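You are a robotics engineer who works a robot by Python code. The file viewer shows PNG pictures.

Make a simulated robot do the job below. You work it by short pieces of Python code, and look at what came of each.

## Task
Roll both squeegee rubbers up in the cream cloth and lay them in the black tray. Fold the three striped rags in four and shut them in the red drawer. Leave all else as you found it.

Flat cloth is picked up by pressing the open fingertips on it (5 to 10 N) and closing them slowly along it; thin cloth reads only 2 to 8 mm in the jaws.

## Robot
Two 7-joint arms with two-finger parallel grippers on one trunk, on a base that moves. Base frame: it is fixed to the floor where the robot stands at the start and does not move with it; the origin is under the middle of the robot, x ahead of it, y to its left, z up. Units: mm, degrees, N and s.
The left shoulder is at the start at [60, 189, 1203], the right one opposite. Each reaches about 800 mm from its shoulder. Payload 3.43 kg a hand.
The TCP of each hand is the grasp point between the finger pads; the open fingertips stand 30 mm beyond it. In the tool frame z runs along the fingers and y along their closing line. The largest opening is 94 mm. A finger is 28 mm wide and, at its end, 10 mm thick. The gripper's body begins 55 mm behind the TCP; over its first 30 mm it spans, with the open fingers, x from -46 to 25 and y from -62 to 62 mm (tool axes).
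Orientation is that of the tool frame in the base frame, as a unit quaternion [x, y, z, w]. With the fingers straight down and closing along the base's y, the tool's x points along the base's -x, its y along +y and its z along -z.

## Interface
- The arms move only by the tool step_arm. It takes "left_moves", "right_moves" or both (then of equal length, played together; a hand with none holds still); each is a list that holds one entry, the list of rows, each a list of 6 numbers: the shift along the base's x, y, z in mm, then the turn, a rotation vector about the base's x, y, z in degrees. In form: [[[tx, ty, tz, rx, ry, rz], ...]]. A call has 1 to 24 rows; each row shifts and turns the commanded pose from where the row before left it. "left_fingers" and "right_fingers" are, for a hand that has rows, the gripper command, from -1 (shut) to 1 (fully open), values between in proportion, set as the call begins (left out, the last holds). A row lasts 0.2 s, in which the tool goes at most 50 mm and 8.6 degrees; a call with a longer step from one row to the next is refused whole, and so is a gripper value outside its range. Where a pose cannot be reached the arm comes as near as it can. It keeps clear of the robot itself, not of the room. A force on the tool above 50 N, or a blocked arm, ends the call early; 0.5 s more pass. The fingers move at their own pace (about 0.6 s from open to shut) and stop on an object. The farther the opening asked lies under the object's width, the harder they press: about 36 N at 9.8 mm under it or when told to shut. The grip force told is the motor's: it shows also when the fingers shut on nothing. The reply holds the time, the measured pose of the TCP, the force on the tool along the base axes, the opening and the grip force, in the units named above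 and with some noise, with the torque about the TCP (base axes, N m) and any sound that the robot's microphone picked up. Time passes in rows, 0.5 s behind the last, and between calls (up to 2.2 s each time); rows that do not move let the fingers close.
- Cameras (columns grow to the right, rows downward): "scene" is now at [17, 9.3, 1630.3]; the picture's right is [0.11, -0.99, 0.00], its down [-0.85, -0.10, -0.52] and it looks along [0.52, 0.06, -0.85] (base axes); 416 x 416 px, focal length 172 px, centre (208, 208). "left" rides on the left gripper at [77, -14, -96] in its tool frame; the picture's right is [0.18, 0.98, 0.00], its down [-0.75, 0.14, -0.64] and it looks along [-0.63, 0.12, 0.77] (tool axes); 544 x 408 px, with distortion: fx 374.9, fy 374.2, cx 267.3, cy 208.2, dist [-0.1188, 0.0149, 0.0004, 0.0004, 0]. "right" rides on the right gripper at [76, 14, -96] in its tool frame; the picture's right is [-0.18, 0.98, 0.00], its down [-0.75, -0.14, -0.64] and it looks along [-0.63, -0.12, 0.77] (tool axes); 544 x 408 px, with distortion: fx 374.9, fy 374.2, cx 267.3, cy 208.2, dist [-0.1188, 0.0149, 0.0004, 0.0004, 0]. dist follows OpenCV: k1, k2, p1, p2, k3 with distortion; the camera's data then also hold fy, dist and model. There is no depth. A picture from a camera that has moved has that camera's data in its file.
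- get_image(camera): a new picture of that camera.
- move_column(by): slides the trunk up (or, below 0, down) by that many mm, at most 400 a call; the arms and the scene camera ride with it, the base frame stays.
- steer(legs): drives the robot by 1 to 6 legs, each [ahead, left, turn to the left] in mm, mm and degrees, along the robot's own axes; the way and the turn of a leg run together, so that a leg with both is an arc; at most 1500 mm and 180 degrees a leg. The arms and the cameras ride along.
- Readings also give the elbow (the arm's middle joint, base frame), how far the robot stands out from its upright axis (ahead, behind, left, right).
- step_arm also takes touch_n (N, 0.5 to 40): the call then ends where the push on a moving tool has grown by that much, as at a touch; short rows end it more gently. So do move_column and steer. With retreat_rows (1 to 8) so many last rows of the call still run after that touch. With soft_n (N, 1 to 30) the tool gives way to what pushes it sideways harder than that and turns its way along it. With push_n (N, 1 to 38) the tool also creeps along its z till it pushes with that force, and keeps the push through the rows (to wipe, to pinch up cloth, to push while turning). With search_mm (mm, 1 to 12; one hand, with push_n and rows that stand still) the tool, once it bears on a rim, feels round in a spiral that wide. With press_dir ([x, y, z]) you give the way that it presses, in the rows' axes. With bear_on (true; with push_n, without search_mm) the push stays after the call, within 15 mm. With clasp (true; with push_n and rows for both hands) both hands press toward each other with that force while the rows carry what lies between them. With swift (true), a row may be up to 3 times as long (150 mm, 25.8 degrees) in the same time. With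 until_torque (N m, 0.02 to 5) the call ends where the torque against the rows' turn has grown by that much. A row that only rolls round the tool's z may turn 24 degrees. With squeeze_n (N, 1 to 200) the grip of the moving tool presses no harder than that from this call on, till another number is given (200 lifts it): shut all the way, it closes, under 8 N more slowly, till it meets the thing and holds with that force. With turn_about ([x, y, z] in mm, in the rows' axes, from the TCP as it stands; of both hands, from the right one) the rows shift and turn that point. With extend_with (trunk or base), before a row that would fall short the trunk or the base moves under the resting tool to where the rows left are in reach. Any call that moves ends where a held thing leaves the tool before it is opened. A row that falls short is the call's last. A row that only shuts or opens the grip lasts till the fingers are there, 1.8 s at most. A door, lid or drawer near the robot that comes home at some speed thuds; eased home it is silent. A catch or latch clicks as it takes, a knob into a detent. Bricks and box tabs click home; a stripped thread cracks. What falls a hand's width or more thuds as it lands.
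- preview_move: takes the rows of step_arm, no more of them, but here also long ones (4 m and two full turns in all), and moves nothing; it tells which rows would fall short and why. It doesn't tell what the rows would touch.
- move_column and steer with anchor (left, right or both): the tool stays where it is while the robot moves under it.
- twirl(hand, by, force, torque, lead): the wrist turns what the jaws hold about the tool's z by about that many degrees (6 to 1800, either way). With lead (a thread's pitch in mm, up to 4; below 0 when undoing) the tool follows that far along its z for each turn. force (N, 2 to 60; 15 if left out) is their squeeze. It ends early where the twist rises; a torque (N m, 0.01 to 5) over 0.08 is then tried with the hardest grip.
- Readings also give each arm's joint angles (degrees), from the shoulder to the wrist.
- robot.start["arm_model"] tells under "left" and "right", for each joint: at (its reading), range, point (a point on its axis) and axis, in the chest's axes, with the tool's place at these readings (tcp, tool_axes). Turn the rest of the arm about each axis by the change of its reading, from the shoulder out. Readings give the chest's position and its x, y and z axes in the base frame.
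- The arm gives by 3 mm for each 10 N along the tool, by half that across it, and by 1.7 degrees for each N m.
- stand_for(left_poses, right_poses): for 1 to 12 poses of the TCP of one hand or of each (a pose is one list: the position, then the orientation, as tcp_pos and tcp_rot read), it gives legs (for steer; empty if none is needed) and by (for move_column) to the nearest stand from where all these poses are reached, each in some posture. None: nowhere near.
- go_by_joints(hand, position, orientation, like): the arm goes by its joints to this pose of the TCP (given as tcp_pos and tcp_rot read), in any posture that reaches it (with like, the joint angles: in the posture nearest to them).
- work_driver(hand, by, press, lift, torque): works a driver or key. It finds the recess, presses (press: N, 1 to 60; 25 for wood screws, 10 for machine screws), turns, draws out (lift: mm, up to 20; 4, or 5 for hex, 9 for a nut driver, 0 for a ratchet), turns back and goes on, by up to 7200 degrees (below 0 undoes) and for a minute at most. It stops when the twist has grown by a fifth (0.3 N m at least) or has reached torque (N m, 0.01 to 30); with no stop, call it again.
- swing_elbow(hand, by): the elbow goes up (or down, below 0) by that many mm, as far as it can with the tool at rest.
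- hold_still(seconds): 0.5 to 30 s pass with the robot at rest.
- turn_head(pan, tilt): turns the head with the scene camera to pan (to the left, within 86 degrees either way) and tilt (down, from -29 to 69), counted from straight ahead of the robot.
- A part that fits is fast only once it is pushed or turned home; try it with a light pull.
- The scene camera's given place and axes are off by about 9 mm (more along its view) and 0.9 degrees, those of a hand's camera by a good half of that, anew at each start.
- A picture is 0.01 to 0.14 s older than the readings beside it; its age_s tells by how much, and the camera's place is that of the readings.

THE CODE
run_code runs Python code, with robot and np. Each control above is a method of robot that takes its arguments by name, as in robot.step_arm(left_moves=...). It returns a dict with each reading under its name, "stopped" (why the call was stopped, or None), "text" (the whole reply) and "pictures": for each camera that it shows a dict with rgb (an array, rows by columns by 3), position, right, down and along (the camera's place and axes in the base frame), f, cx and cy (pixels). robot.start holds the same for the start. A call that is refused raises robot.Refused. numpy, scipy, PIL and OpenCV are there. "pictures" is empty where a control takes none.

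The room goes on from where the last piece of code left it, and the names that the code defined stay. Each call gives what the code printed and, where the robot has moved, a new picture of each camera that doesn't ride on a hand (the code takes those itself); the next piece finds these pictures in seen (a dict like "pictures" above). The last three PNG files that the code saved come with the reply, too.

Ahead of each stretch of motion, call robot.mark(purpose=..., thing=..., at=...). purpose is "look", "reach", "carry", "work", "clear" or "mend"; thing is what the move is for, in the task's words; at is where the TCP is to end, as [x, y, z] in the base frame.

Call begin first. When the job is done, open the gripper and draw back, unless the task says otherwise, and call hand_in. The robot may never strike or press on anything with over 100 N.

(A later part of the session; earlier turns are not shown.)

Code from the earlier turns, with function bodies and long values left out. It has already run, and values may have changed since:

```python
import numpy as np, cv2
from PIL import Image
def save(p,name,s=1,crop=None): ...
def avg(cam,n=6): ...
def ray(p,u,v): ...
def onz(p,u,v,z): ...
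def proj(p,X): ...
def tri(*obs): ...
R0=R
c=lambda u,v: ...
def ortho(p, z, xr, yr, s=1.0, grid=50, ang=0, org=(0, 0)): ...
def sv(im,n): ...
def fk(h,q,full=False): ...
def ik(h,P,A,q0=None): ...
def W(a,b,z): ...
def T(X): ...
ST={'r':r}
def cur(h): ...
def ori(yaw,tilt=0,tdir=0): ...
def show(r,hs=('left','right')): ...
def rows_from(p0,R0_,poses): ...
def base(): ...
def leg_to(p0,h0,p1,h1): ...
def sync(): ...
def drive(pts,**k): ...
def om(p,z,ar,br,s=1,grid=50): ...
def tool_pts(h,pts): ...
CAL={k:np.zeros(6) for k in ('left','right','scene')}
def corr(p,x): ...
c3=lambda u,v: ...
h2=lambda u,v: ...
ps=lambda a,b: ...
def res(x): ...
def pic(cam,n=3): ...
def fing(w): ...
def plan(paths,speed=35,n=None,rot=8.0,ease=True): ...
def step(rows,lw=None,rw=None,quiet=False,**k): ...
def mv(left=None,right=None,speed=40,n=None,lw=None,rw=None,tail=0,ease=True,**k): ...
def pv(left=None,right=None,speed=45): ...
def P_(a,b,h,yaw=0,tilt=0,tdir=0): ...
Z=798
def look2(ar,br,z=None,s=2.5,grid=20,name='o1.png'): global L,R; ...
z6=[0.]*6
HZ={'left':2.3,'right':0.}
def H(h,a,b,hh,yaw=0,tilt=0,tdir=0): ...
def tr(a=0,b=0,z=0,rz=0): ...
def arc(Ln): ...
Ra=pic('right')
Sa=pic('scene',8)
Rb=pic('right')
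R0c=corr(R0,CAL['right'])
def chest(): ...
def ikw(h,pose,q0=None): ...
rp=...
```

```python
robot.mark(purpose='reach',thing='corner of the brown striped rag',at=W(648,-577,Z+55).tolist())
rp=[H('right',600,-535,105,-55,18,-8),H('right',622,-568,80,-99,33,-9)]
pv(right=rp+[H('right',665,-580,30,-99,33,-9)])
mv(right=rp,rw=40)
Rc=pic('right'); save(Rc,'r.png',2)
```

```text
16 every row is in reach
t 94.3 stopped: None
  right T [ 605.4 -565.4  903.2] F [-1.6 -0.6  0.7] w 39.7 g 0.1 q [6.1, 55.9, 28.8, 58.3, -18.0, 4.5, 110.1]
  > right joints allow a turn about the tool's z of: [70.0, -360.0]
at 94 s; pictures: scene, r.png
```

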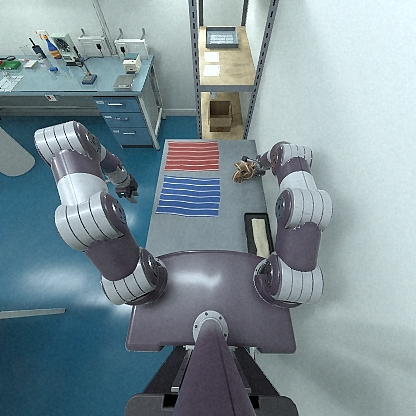

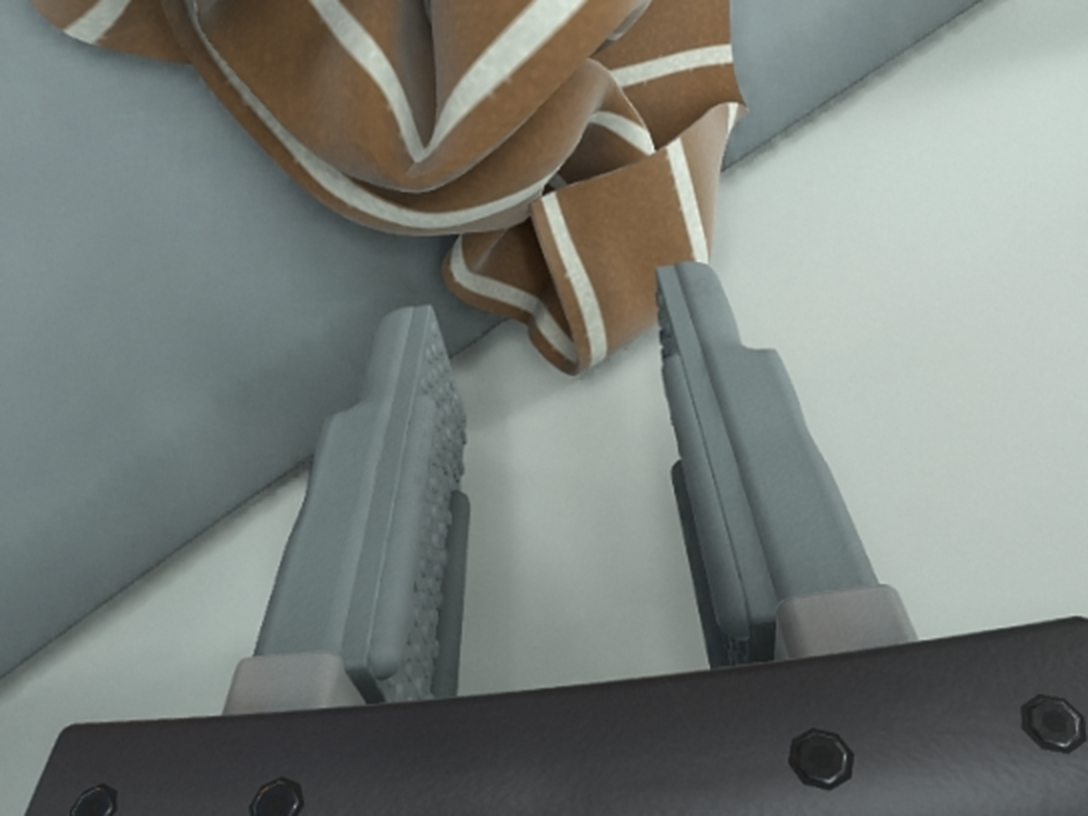

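```python
def Th(X): t=T(X); t[2]-=Z; return t
for n_,pb,pc in (('corner',(440,350),(531,205)),('stripe7 end',(441,360),(547,197)),('stripe6 end',(457,446),(673,143)),('stripe5 end',(452,478),(735,106)),('ring',(500,287),(421,158))):
    X,e=tri((Rb,*h2(*pb)),(Rc,*h2(*pc))); print(n_,Th(X),e)
def overlay(P,pose,w,s=2,name='o1.png'):
    im=np.array(Image.fromarray(P['rgb']).resize((P['rgb'].shape[1]*s,P['rgb'].shape[0]*s),Image.LANCZOS))
    for sg in (-1,1):
        pts=[[x,sg*y,z] for z in (30,10) for x,y in ((14,w/2),(-14,w/2),(-14,w/2+10),(14,w/2+10))]
        uv=(proj(P,pose[0]+pose[1].apply(pts))*s+(s-1)/2).astype(np.int32)
        cv2.polylines(im,[uv[:4]],True,(0,255,0),1); cv2.polylines(im,[uv[4:]],True,(255,0,0),1)
    return im
g=H('right',660,-582,34,-99,33,-9)
sv(np.hstack([overlay(Rb,g,40)[:600,200:800],overlay(Rc,g,40)[:600,300:900]]),'o1.png')
```

```text
corner [ 646.8 -567.4   33.9] [1.2, 1.2]
stripe7 end [ 652.3 -568.8   32.3] [1.1, 1.1]
stripe6 end [ 690.8 -573.5   35.1] [1.3, 1.3]
stripe5 end [ 736.2 -589.1   10. ] [1.4, 1.4]
ring [ 625.8 -542.8   35.1] [1.2, 1.2]
at 94 s; pictures: o1.png
```

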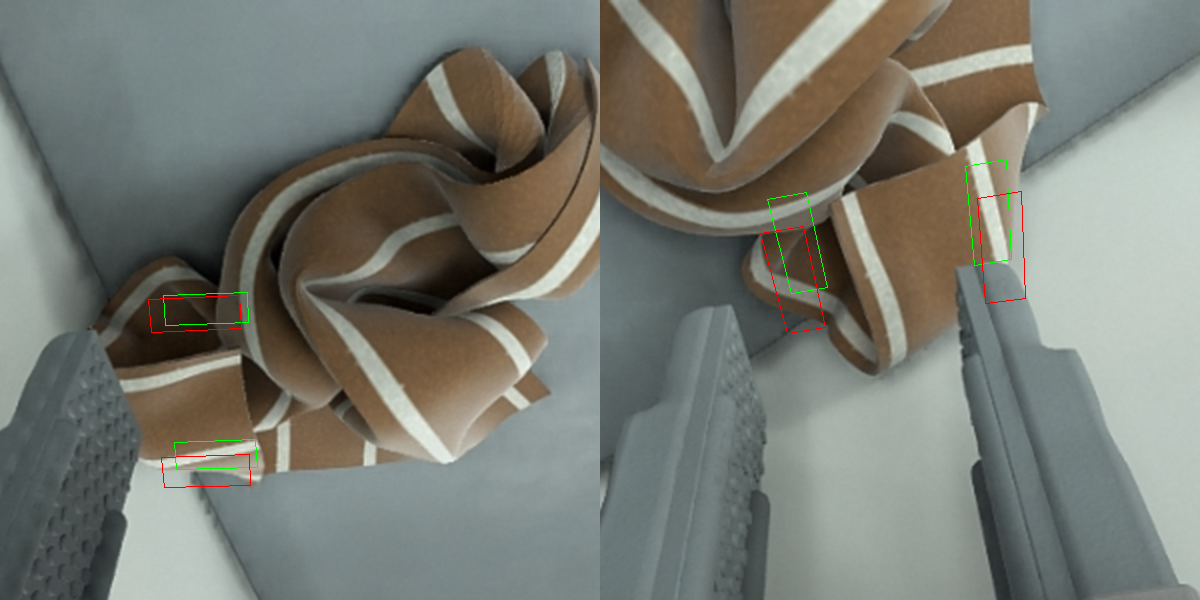

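```python
mv(right=[H('right',640,-579,54,-99,33,-9),H('right',664,-583,26,-99,33,-9)],speed=18,touch_n=5)
Rd=pic('right')
step({'right':[z6]*3},rw=0,squeeze_n=25)
R=pic('right'); sv(np.hstack([Rd['rgb'],R['rgb']]),'lr.png')
```

```text
t 97.5 stopped: None
  right T [ 648.  -580.2  849.9] F [-2.2  2.1  2.3] w 39.7 g 0.1 q [7.0, 80.3, 9.8, 46.7, -9.8, 9.9, 101.7]
  > right joints allow a turn about the tool's z of: [70.0, -270.0]
t 99.6 stopped: None
  right T [ 648.2 -580.1  848.7] F [-0.7  2.4  0.4] w 1.9 g 21.9 q [6.9, 80.5, 9.4, 46.9, -9.4, 10.1, 101.4]
  > right joints allow a turn about the tool's z of: [70.0, -270.0]
at 100 s; pictures: scene, lr.png
```

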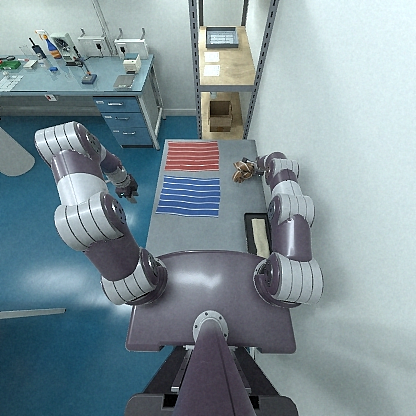

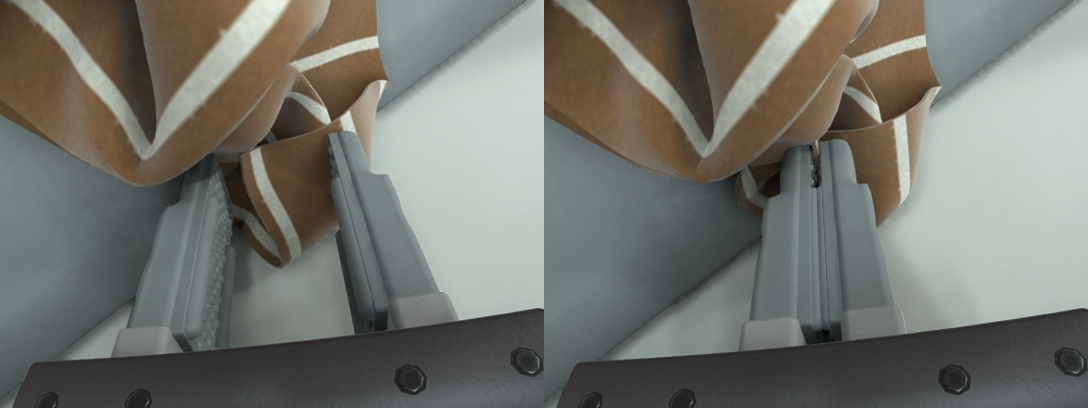

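```python
rp=[H('right',655,-560,90,-97,33,-7),H('right',620,-520,250,-93,38,-3),H('right',560,-480,450,-88,48,2)]
q=None
for p in rp: q,e=ikw('right',p,q); print(q,e)
pv(right=rp)
robot.mark(purpose='work',thing='brown striped rag, lift it by a corner to open it',at=rp[-1][0].tolist())
mv(right=rp,speed=42)
S=pic('scene',8); R=pic('right'); L=pic('left')
save(S,'s.png',5,(170,60,320,230)); sv(np.hstack([L['rgb'],R['rgb']]),'lr.png')
```

```text
[ 5.2 66.8 12.  59.1 -5.8  9.1 97.1] 7.866254811653338e-05
[ 1.9 38.  13.9 82.8 -5.   7.3 95.8] 6.275358056828751e-05
[-1.7 10.6  8.6 98.   1.  14.8 88.8] 9.330096300718821e-05
11 every row is in reach
t 102.5 stopped: None
  right T [ 538.5 -481.2 1268. ] F [-2.1 -1.3  0. ] w 1.9 g 21.7 q [-1.3, 9.0, 11.9, 95.6, 3.6, 15.6, 85.8]
  > right joints allow a turn about the tool's z of: [90.0, -260.0]
at 103 s; pictures: scene, s.png, lr.png
```

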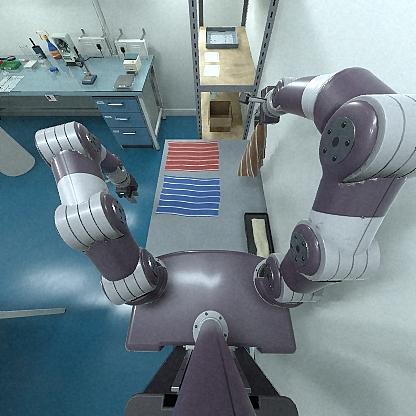

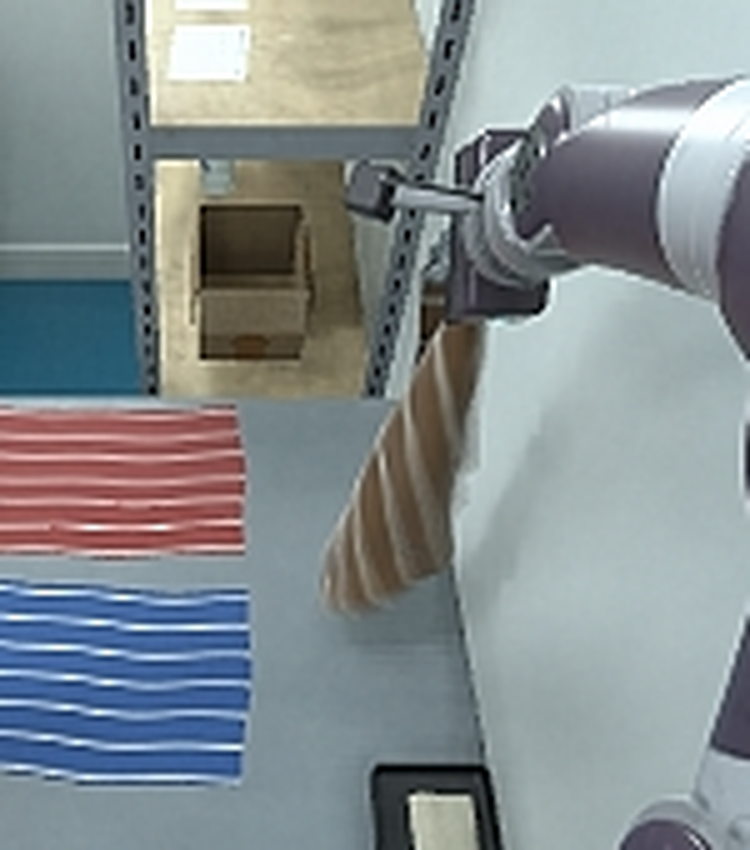

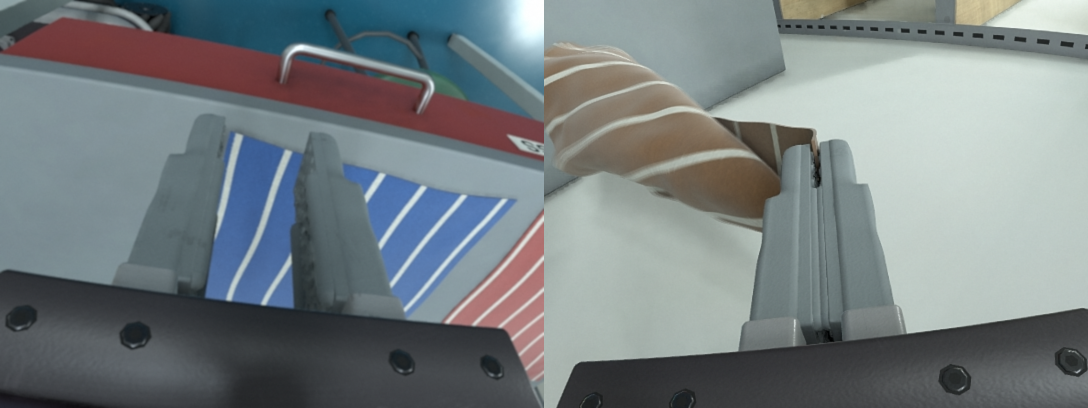

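```python
rp=[H('right',510,-400,455,-75,47,15),H('right',460,-330,455,-68,45,22)]
lp=[H('left',430,-20,190,-90,25,-90),H('left',460,-110,220,-90,50,-90)]
for h,pp in (('left',lp),('right',rp)):
    q=None
    for p in pp: q,e=ikw(h,p,q); print(h,q,e)
pv(left=lp,right=rp)
```

```text
left [  25.6   46.3    4.4   89.    27.7   55.  -134.6] 0.0006972800945584816
left [  20.9   54.1  -12.3  105.4   53.6   55.  -147.8] 45.3147036158298
right [ -9.1   0.8  14.7 101.7  15.5  16.5  71. ] 0.00016692988840301087
right [-19.8  -3.5  14.2 106.4   5.2  17.9  83.5] 0.00014574059489658026
8 left hand would fall short: row 5, 6, 7, 8 (row 5: joint 6 at its end (1 is at the shoulder); short by 21.0 mm and 6.0 degrees; another posture of the arm reaches the last pose; with extend_with the robot looks for a place from which the rows are in reach)
at 105 s; pictures: scene
```

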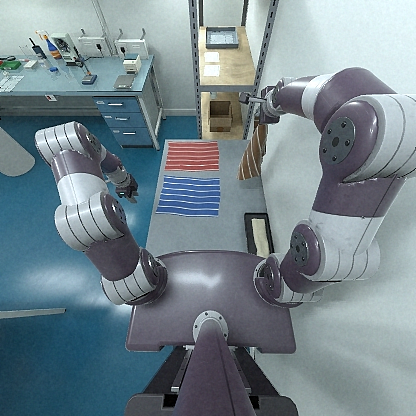

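```python
ims=[]
for i in range(4):
    S=pic('scene',1); ims.append(np.array(Image.fromarray(S['rgb']).crop((225,100,285,190)).resize((360,540),Image.LANCZOS)))
    for k in range(3): robot.get_image(camera='scene')
sv(np.hstack(ims),'s.png')
R=pic('right',1); save(R,'r.png',2)
```

```text
at 108 s; pictures: s.png, r.png
```

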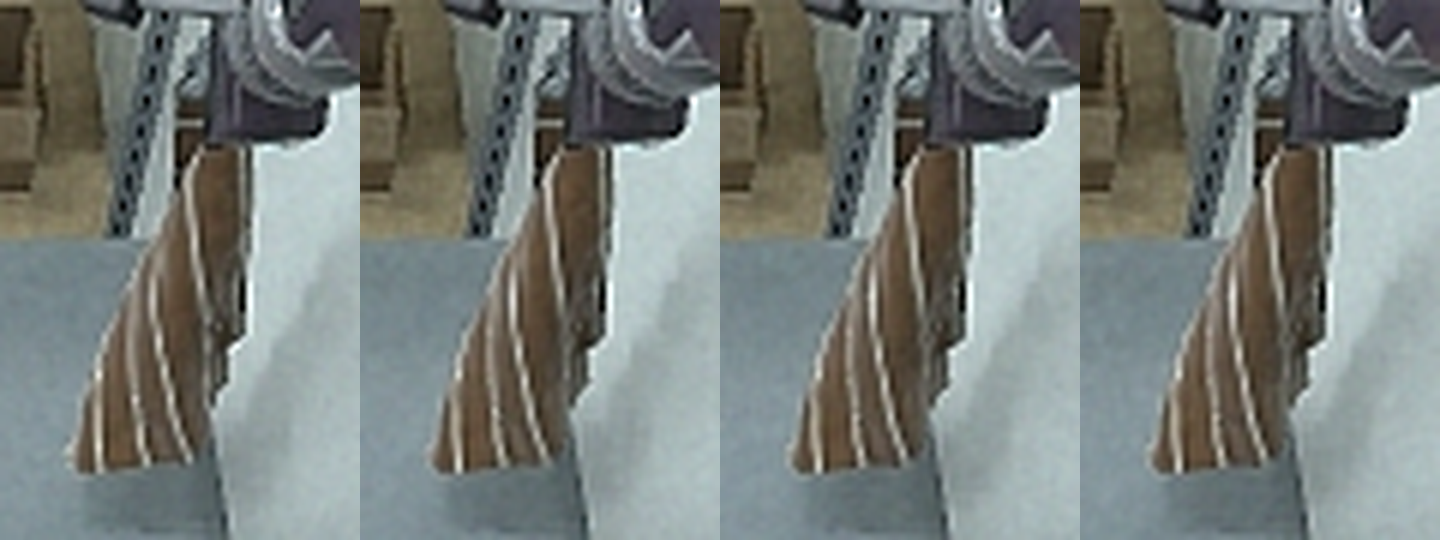

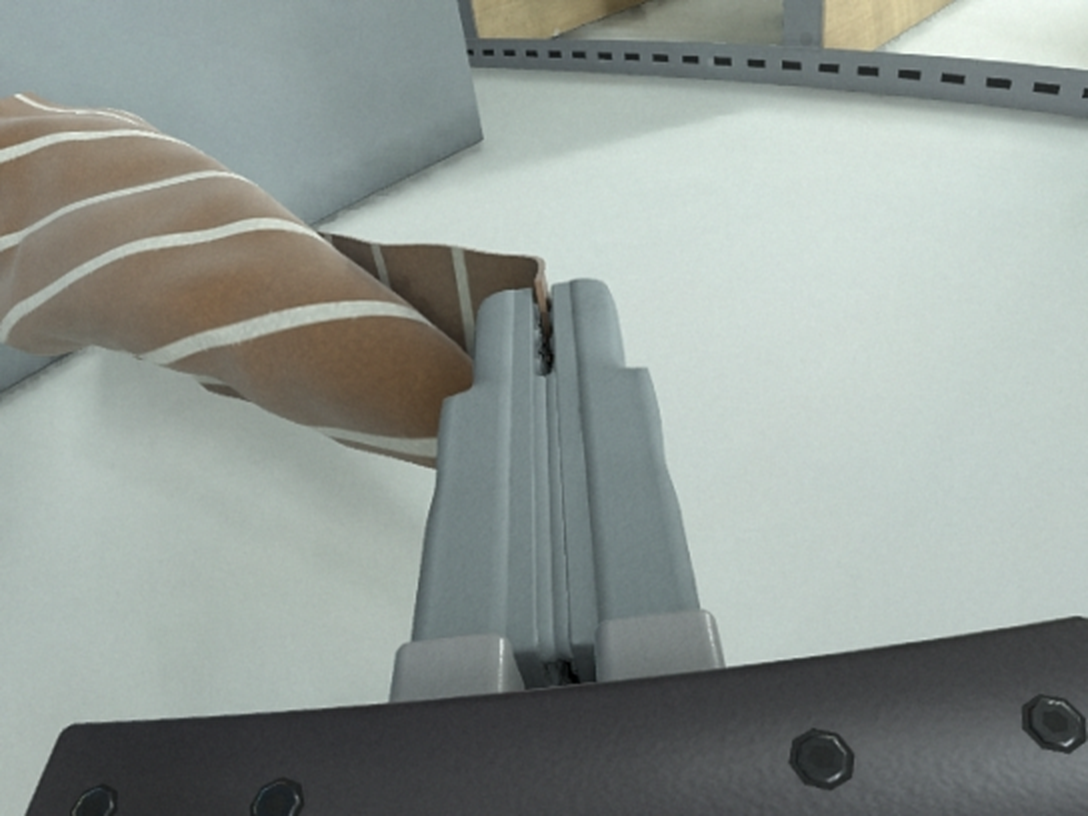

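```python
robot.mark(purpose='carry',thing='brown striped rag, to the free part of the table',at=W(200,-150,Z+480).tolist())
drive([(-238,-305,0)])
rp=[H('right',320,-390,460,-35,35,15),H('right',255,-270,460,30,27,30),H('right',200,-150,450,90,22,40)]
q=None
for p in rp: q,e=ikw('right',p,q); print(q,e)
pv(right=rp)
```

```text
t 109.9 stopped: None
  left T [196.2  54.  960.3] F [0.2 0.5 0. ] w 30.1 g 0.0 q [24.5, 34.1, 26.7, 88.9, -0.5, 30.0, -112.2]
  right T [ 346.5 -478.8 1267.9] F [-2.  -1.2 -0.1] w 1.9 g 21.9 q [-1.3, 8.9, 12.1, 95.9, 3.7, 15.0, 85.7]
base [-238.9 -305.7    0. ] 0.20000000000000284
[-10.8   9.7   7.6  90.8   3.8  37.1  43.7] 0.00012610102169321934
[-26.8  11.6   5.5  87.2   1.9  48.7  -4. ] 9.874874167223277e-05
[-42.8  27.9 -12.3  86.7  -1.4  55.  -46.5] 2.8700411355299003
23 right hand would fall short: row 22, 23 (row 22: joint 6 at its end (1 is at the shoulder); short by 4.0 mm and 1.0 degrees; the last pose is in reach with the trunk moved by 50.0 mm; with extend_with the robot looks for a place from which the rows are in reach)
at 110 s; pictures: scene
```

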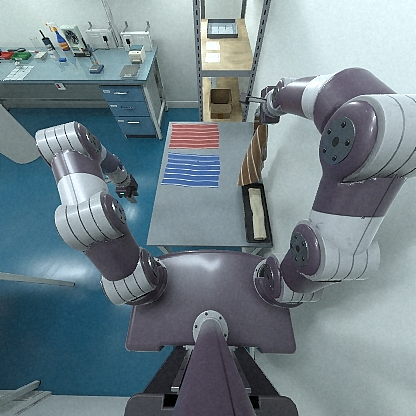

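```python
rp=[H('right',320,-390,455,-35,36,15),H('right',250,-270,450,30,30,30),H('right',190,-140,435,90,27,43)]
pv(right=rp)
mv(right=rp,speed=45)
for k in range(6): robot.get_image(camera='scene')
S=pic('scene',2); R=pic('right',1); L=pic('left',1)
save(S,'s.png',5,(120,80,290,260)); sv(np.hstack([L['rgb'],R['rgb']]),'lr.png')
```

```text
23 every row is in reach
t 118.0 stopped: None
  right T [ 180.5 -149.6 1259.2] F [-0.1 -1.3 -1. ] w 1.9 g 22.0 q [-44.2, 14.8, 8.3, 84.0, -1.0, 46.0, -45.0]
  > right joints allow a turn about the tool's z of: [210.0, -120.0]
at 118 s; pictures: scene, s.png, lr.png
```

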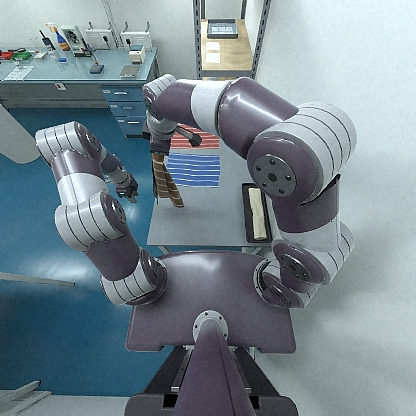

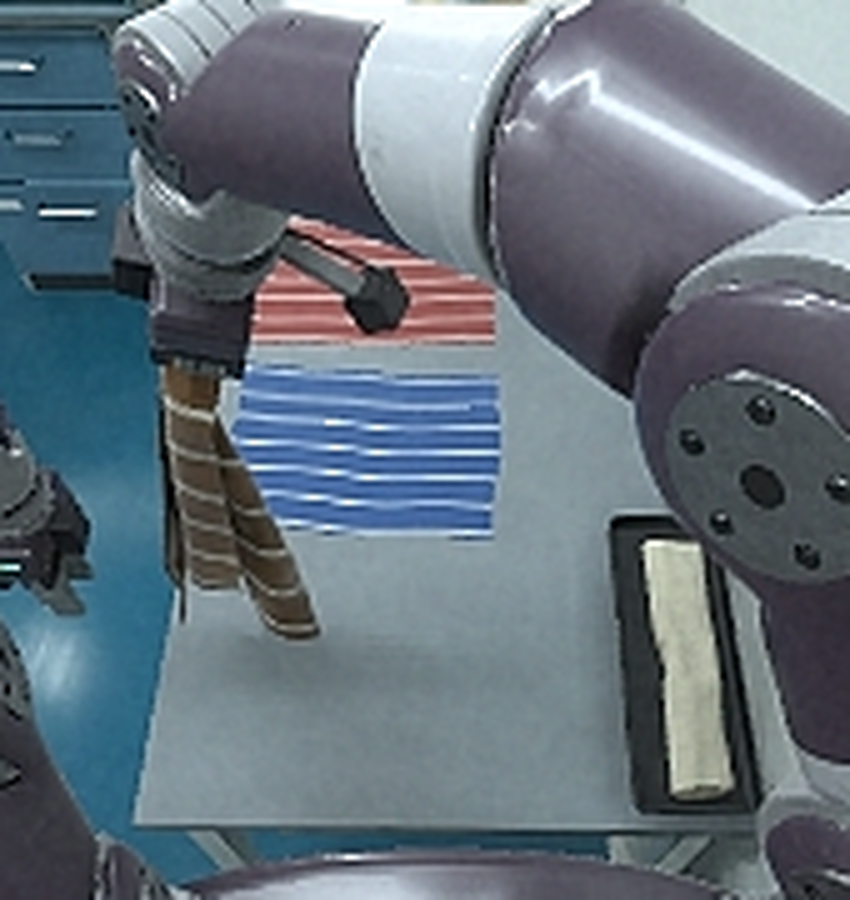

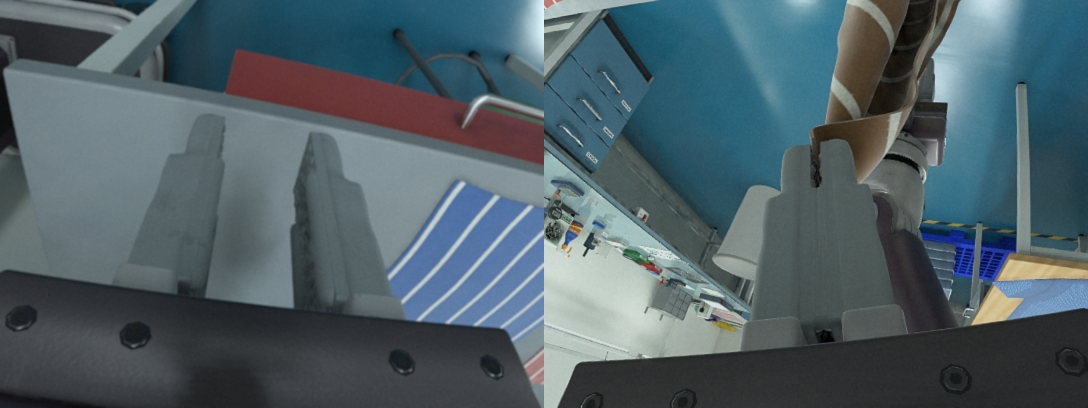

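```python
rp=[H('right',180,-200,385,90,24,38),H('right',150,-320,275,90,16,25),H('right',120,-440,160,90,5,10)]
pv(right=rp)
robot.mark(purpose='work',thing='brown striped rag, lay it out to free a second corner',at=rp[-1][0].tolist())
mv(right=rp,speed=30)
S=pic('scene',4); R=pic('right',1); L=pic('left',1)
save(S,'s.png',6,(130,130,290,260)); sv(np.hstack([L['rgb'],R['rgb']]),'lr.png')
sv(np.hstack([om(S,Z+5,(0,400),(-500,0),1.7,20),om(R,Z+5,(0,400),(-500,0),1.7,20)]),'o1.png')
```

```text
10 every row is in reach
t 124.6 stopped: None
  right T [ 117.7 -440.8  988.1] F [-0.  -0.3 -0.5] w 1.9 g 22.1 q [-10.5, 11.7, 35.2, 116.6, 0.0, 11.7, -79.4]
  > right joints allow a turn about the tool's z of: [250.0, -90.0]
at 125 s; pictures: scene, s.png, lr.png, o1.png
```

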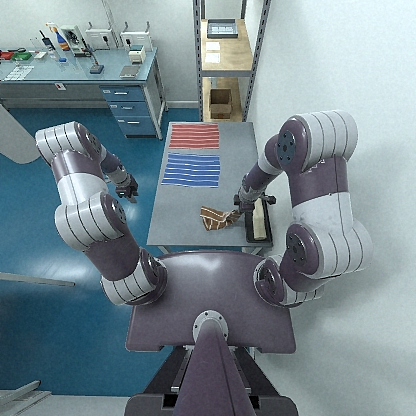

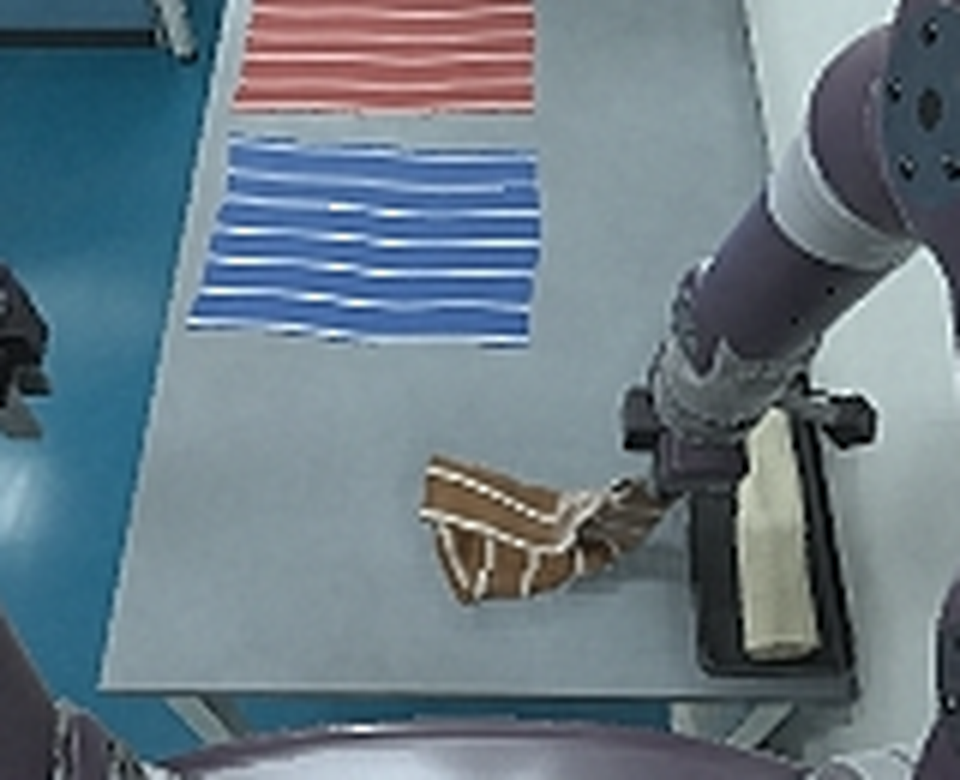

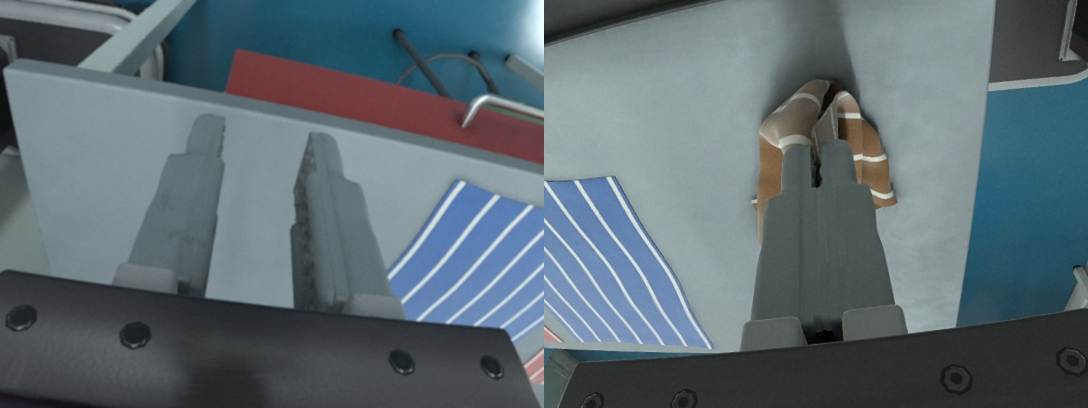

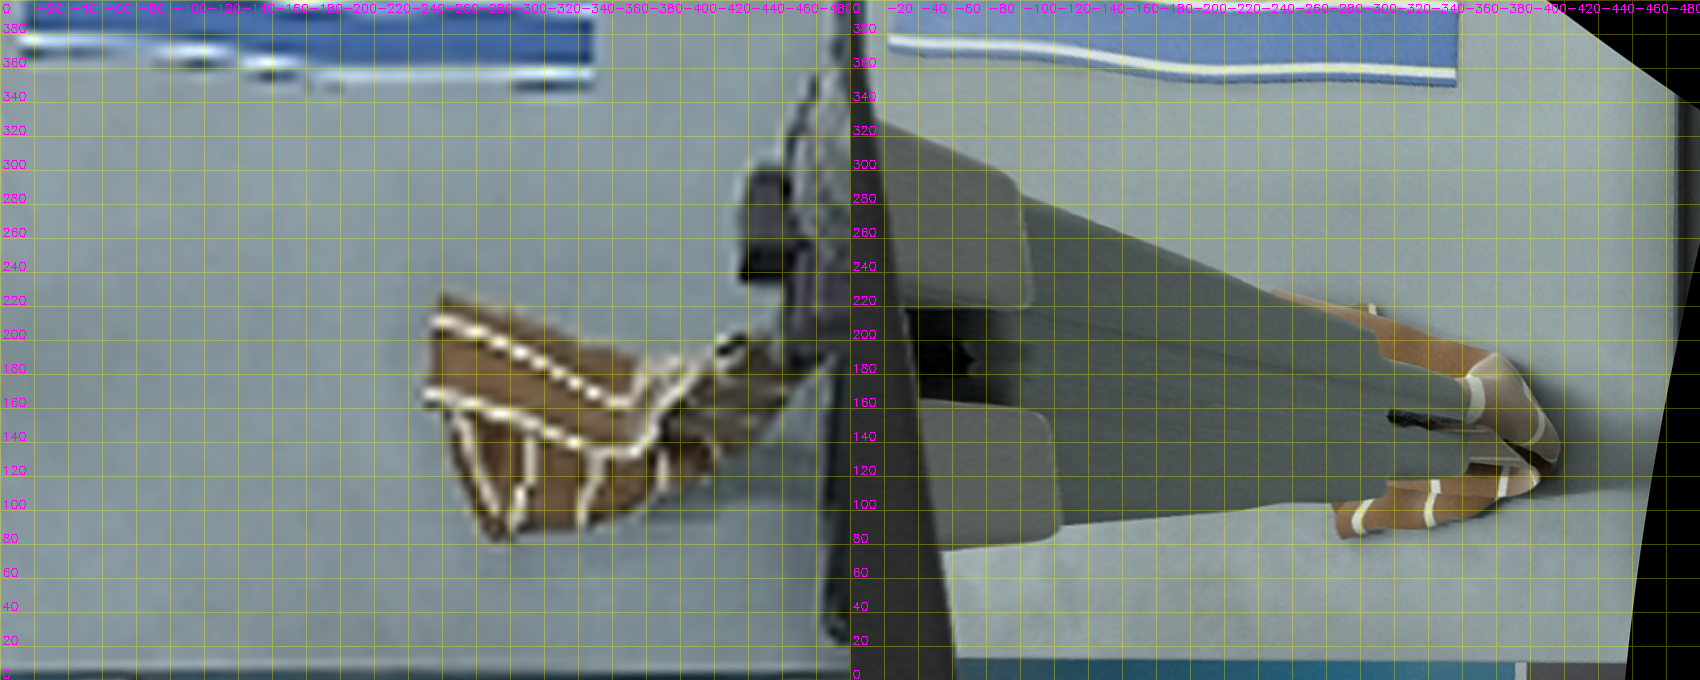

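```python
lp=[H('left',190,-80,125,-90),H('left',168,-215,75,-92)]
robot.mark(purpose='reach',thing='second corner of the brown striped rag',at=W(168,-255,Z+35).tolist())
mv(left=lp,lw=60)
La=pic('left',2); save(La,'l.png',2); S=pic('scene',3)
sv(om(La,Z+5,(60,280),(-420,-160),4,20),'o1.png')
```

```text
t 127.5 stopped: None
  left T [ 167.6 -214.7  905. ] F [0.2 0.5 0.2] w 60.0 g 0.0 q [-15.7, 33.8, 34.8, 95.2, -0.4, 15.8, -76.0]
  > left joints allow a turn about the tool's z of: [90.0, -240.0]
at 128 s; pictures: scene, l.png, o1.png
```

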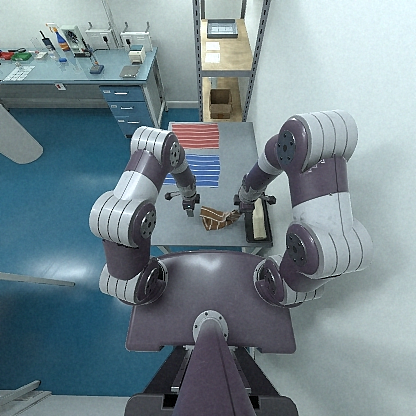

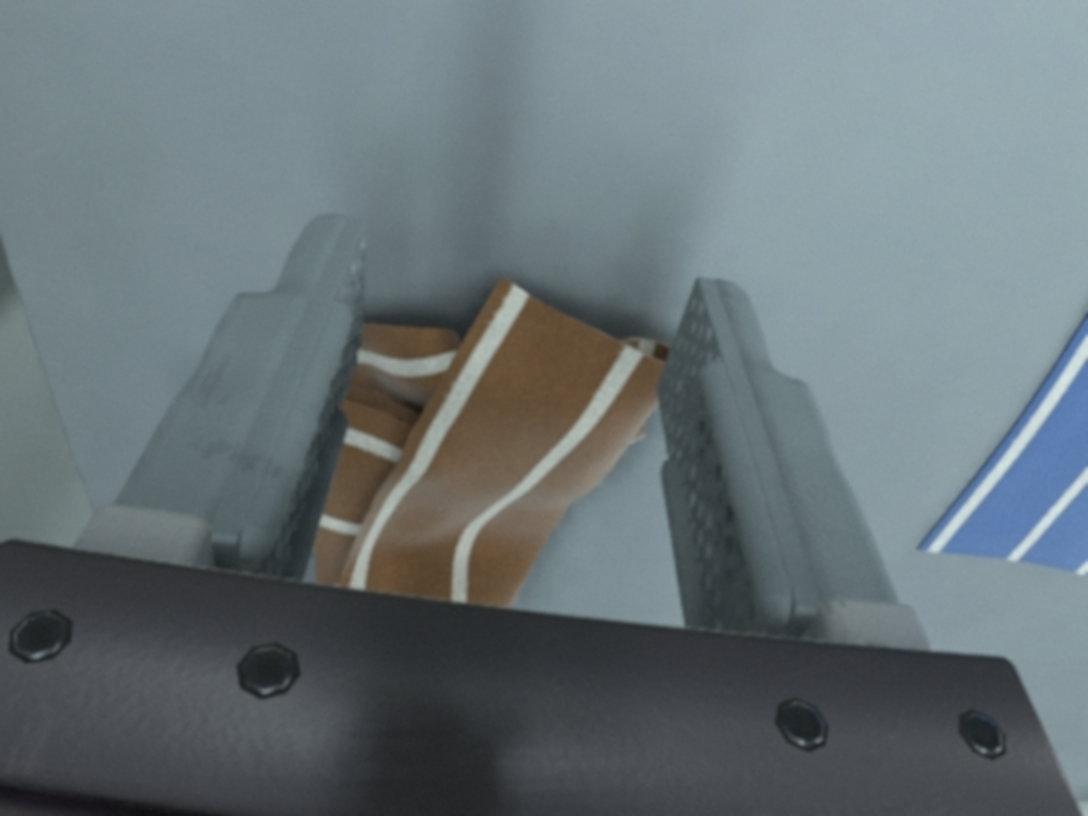

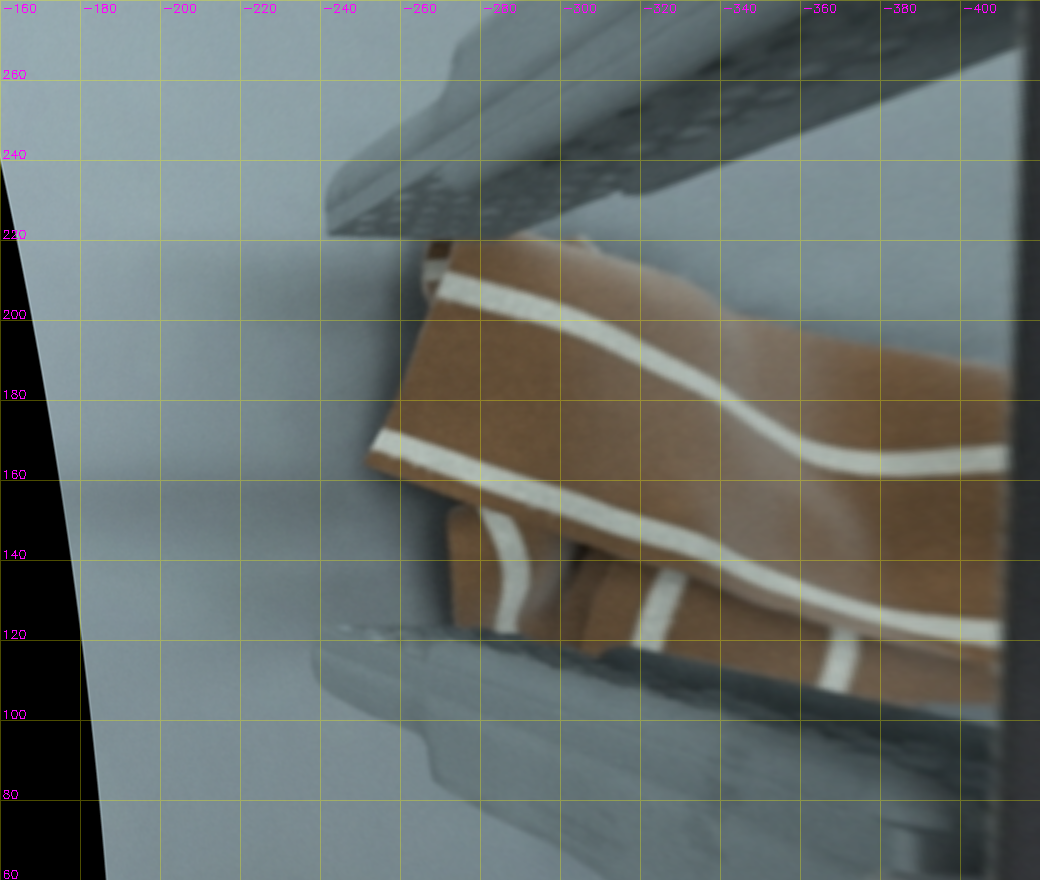

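```python
lp=[H('left',158,-240,38,-99,18,-17)]
pv(left=lp+[H('left',172,-249,8,-99,18,-17)])
mv(left=lp,lw=28)
Lb=pic('left',2); save(Lb,'l.png',2)
```

```text
5 every row is in reach
t 129.3 stopped: None
  left T [ 150.7 -236.1  868.1] F [0.5 0.2 0.2] w 27.8 g 0.0 q [-20.5, 25.5, 57.8, 92.1, 5.5, -13.3, -84.4]
  > left joints allow a turn about the tool's z of: [90.0, -360.0]
at 129 s; pictures: scene, l.png
```

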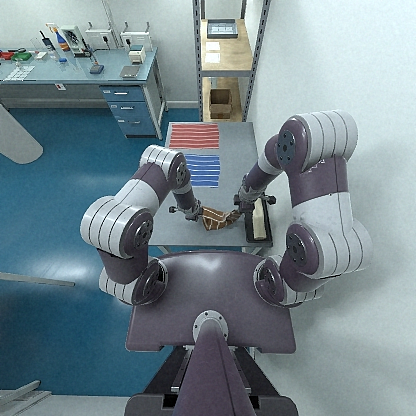

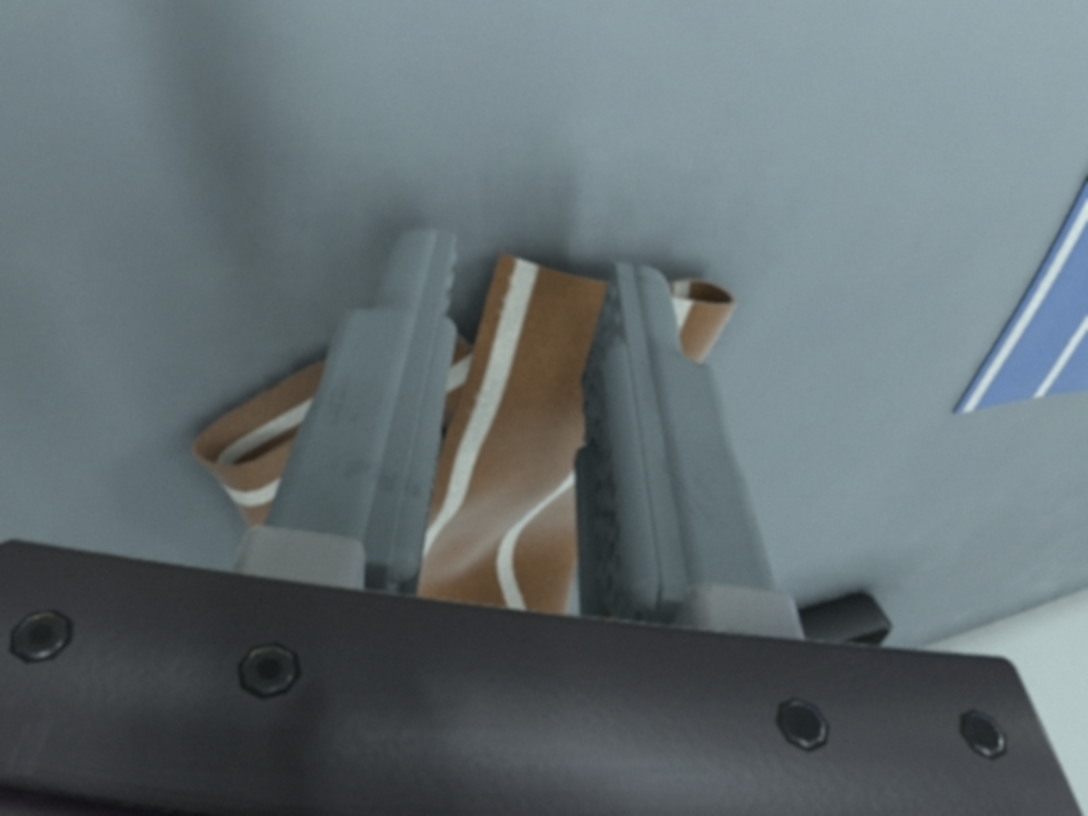

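```python
for n_,pa,pb in (('corner',(501,279),(498,254)),('stripe end',(521,288),(527,262)),('lower fold',(636,340),(682,285)),('blue corner',(918,549),(953,412))):
    X,e=tri((La,*h2(*pa)),(Lb,*h2(*pb))); print(n_,Th(X),e)
g=H('left',174,-249,8,-99,18,-17)
sv(np.hstack([overlay(La,g,28,3)[250:850,450:1150],overlay(Lb,g,28,3)[250:850,450:1150]]),'o1.png')
```

```text
corner [ 164.2 -254.7    0.2] [0.3, 0.3]
stripe end [ 170.2 -254.3    5.3] [0.6, 0.6]
lower fold [ 204.7 -256.6   20.6] [0.0, 0.0]
blue corner [ 350.9 -349.5    4.7] [0.3, 0.3]
at 129 s; pictures: o1.png
```

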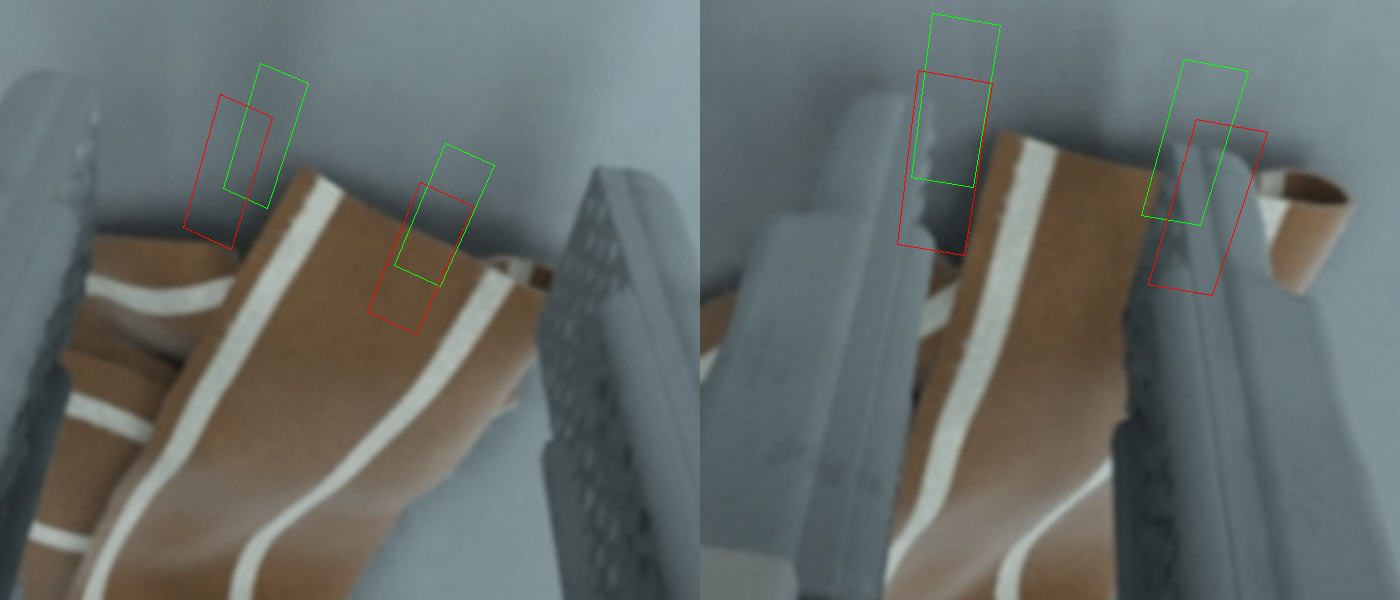

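```python
HZ['left']=2.0
mv(left=[H('left',175,-253,16,-104,4,-19),H('left',178.5,-255,3.5,-105,0,-19)],lw=22,speed=20)
mv(left=[H('left',178.5,-255,-3,-105)],n=3,ease=False,touch_n=4)
Lc=pic('left',2); save(Lc,'l.png',2)
```

```text
t 131.2 stopped: None
  left T [ 178.8 -256.3  834. ] F [0.1 0.3 3.1] w 22.9 g 0.2 q [-21.1, 48.1, 35.5, 82.0, 0.6, 14.1, -84.8]
  > left joints allow a turn about the tool's z of: [90.0, -260.0]
t 132.2 stopped: stopped in row 2 (left hand): the force on the tool changed by as much as was asked; the commanded pose now lies on the row's line, as far along as the tool got
  left T [ 178.9 -256.1  833.9] F [-0.1 -0.4  3.1] w 22.9 g 0.0 q [-20.9, 48.0, 35.5, 82.1, 1.2, 14.0, -85.5]
  > left joints allow a turn about the tool's z of: [80.0, -250.0]
  > stopped in row 2 (left hand): the force on the tool changed by as much as was asked; the commanded pose now lies on the row's line, as far along as the tool got
at 132 s; pictures: scene, l.png
```

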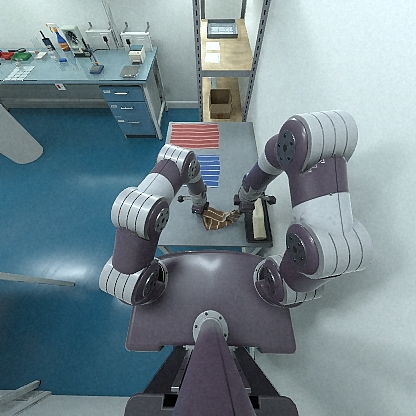

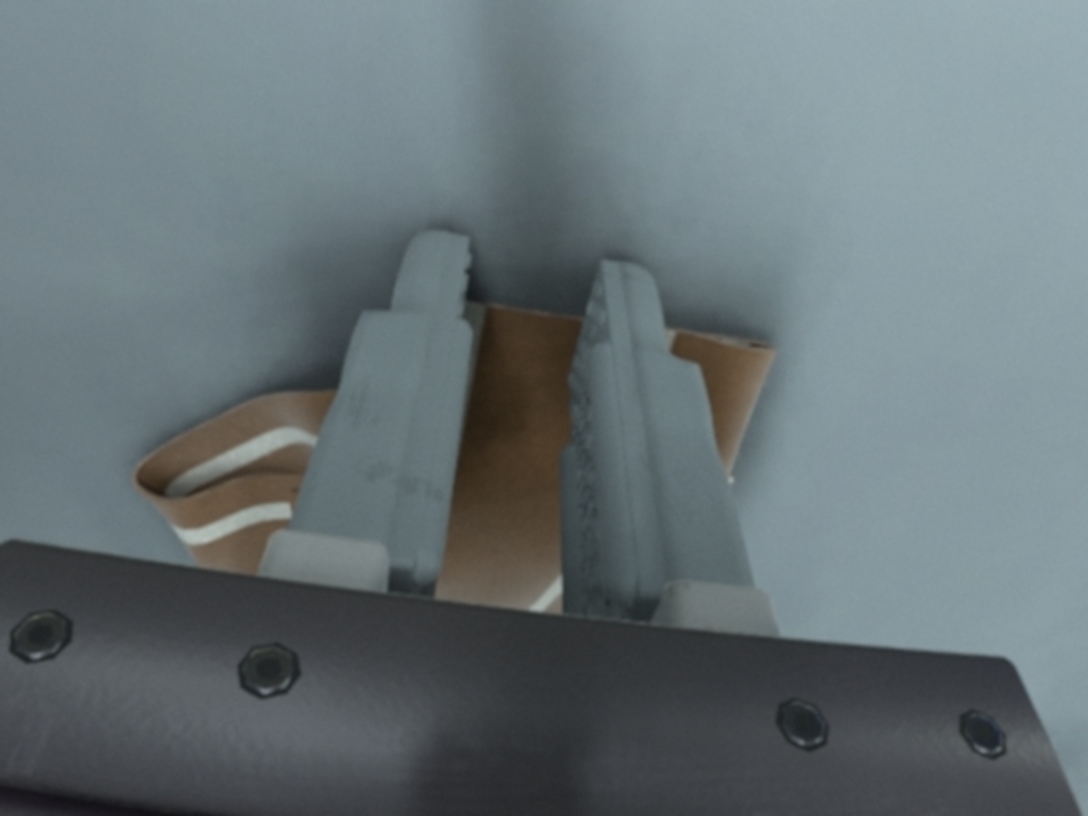

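```python
step({'left':[tr(0,0,-.6)]+[z6]*2},lw=0,squeeze_n=25)
robot.mark(purpose='work',thing='brown striped rag, spread it between two corners',at=W(170,-200,Z+130).tolist())
mv(left=[H('left',176,-245,40,-102),H('left',170,-215,100,-97)],speed=30)
L=pic('left',1); R=pic('right',1); S=pic('scene',3)
sv(np.hstack([L['rgb'],R['rgb']]),'lr.png'); save(S,'s.png',7,(150,160,280,260))
```

```text
t 137.7 stopped: None
  left T [ 177.9 -255.8  834. ] F [0.1 0.7 3.1] w 0.0 g 13.4 q [-21.0, 48.2, 35.3, 82.0, 1.1, 14.6, -85.3]
  > left joints allow a turn about the tool's z of: [80.0, -250.0]
t 139.1 stopped: None
  left T [ 169.5 -214.4  929.4] F [0.  0.3 0.1] w 0.0 g 12.8 q [-15.8, 29.4, 35.1, 96.2, -1.5, 18.8, -80.0]
  > left joints allow a turn about the tool's z of: [90.0, -250.0]
at 139 s; pictures: scene, lr.png, s.png
```

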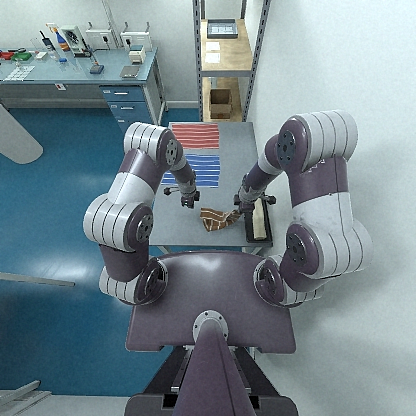

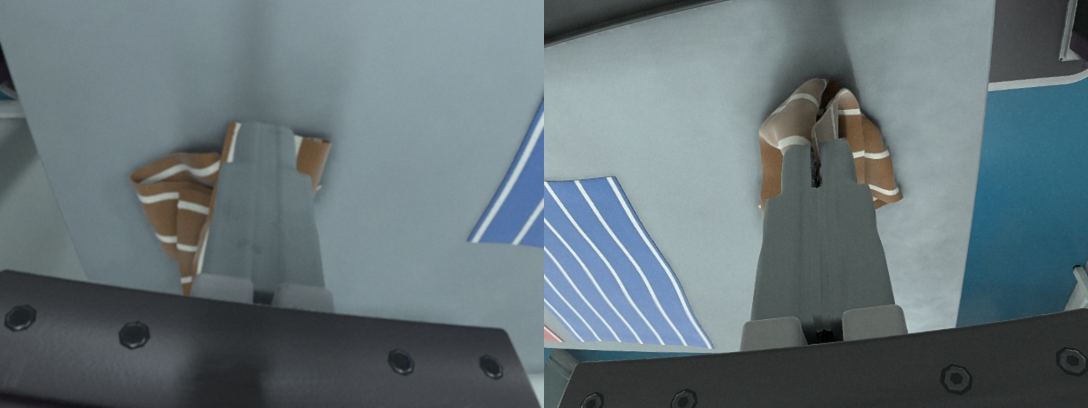

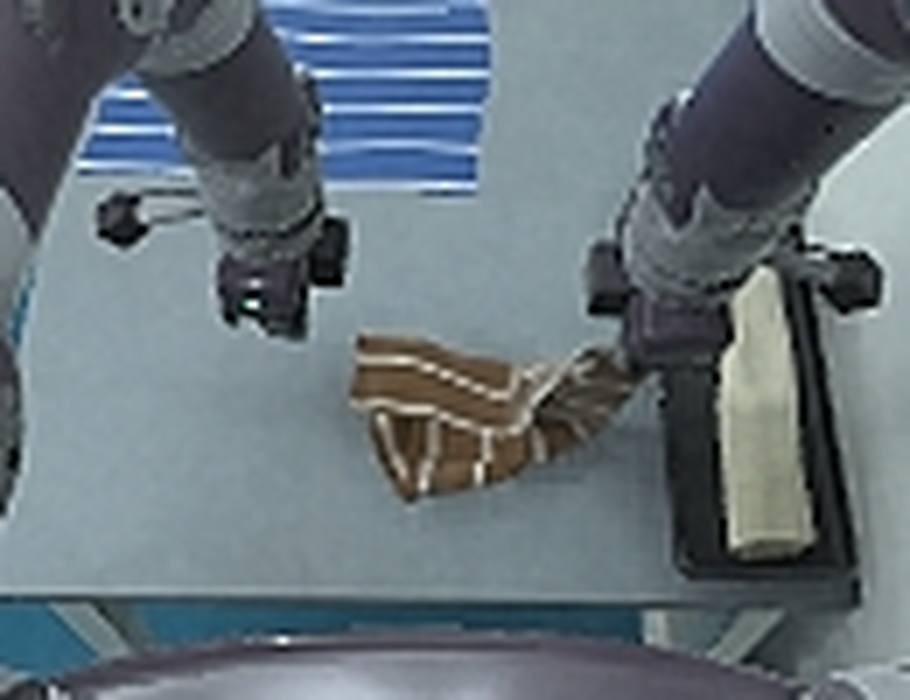

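```python
robot.mark(purpose='mend',thing='second corner of the brown striped rag',at=W(165,-250,Z+33).tolist())
mv(left=[H('left',160,-238,48,-97)],lw=60)
Ld=pic('left',3); save(Ld,'l.png',2)
sv(om(Ld,Z+3,(80,260),(-380,-200),5,20),'o1.png')
```

```text
t 139.9 stopped: None
  left T [ 160.5 -238.8  877.3] F [0.1 0.3 0.1] w 60.2 g 0.1 q [-19.6, 37.8, 37.1, 91.0, 0.2, 14.3, -77.7]
  > left joints allow a turn about the tool's z of: [90.0, -250.0]
at 140 s; pictures: scene, l.png, o1.png
```

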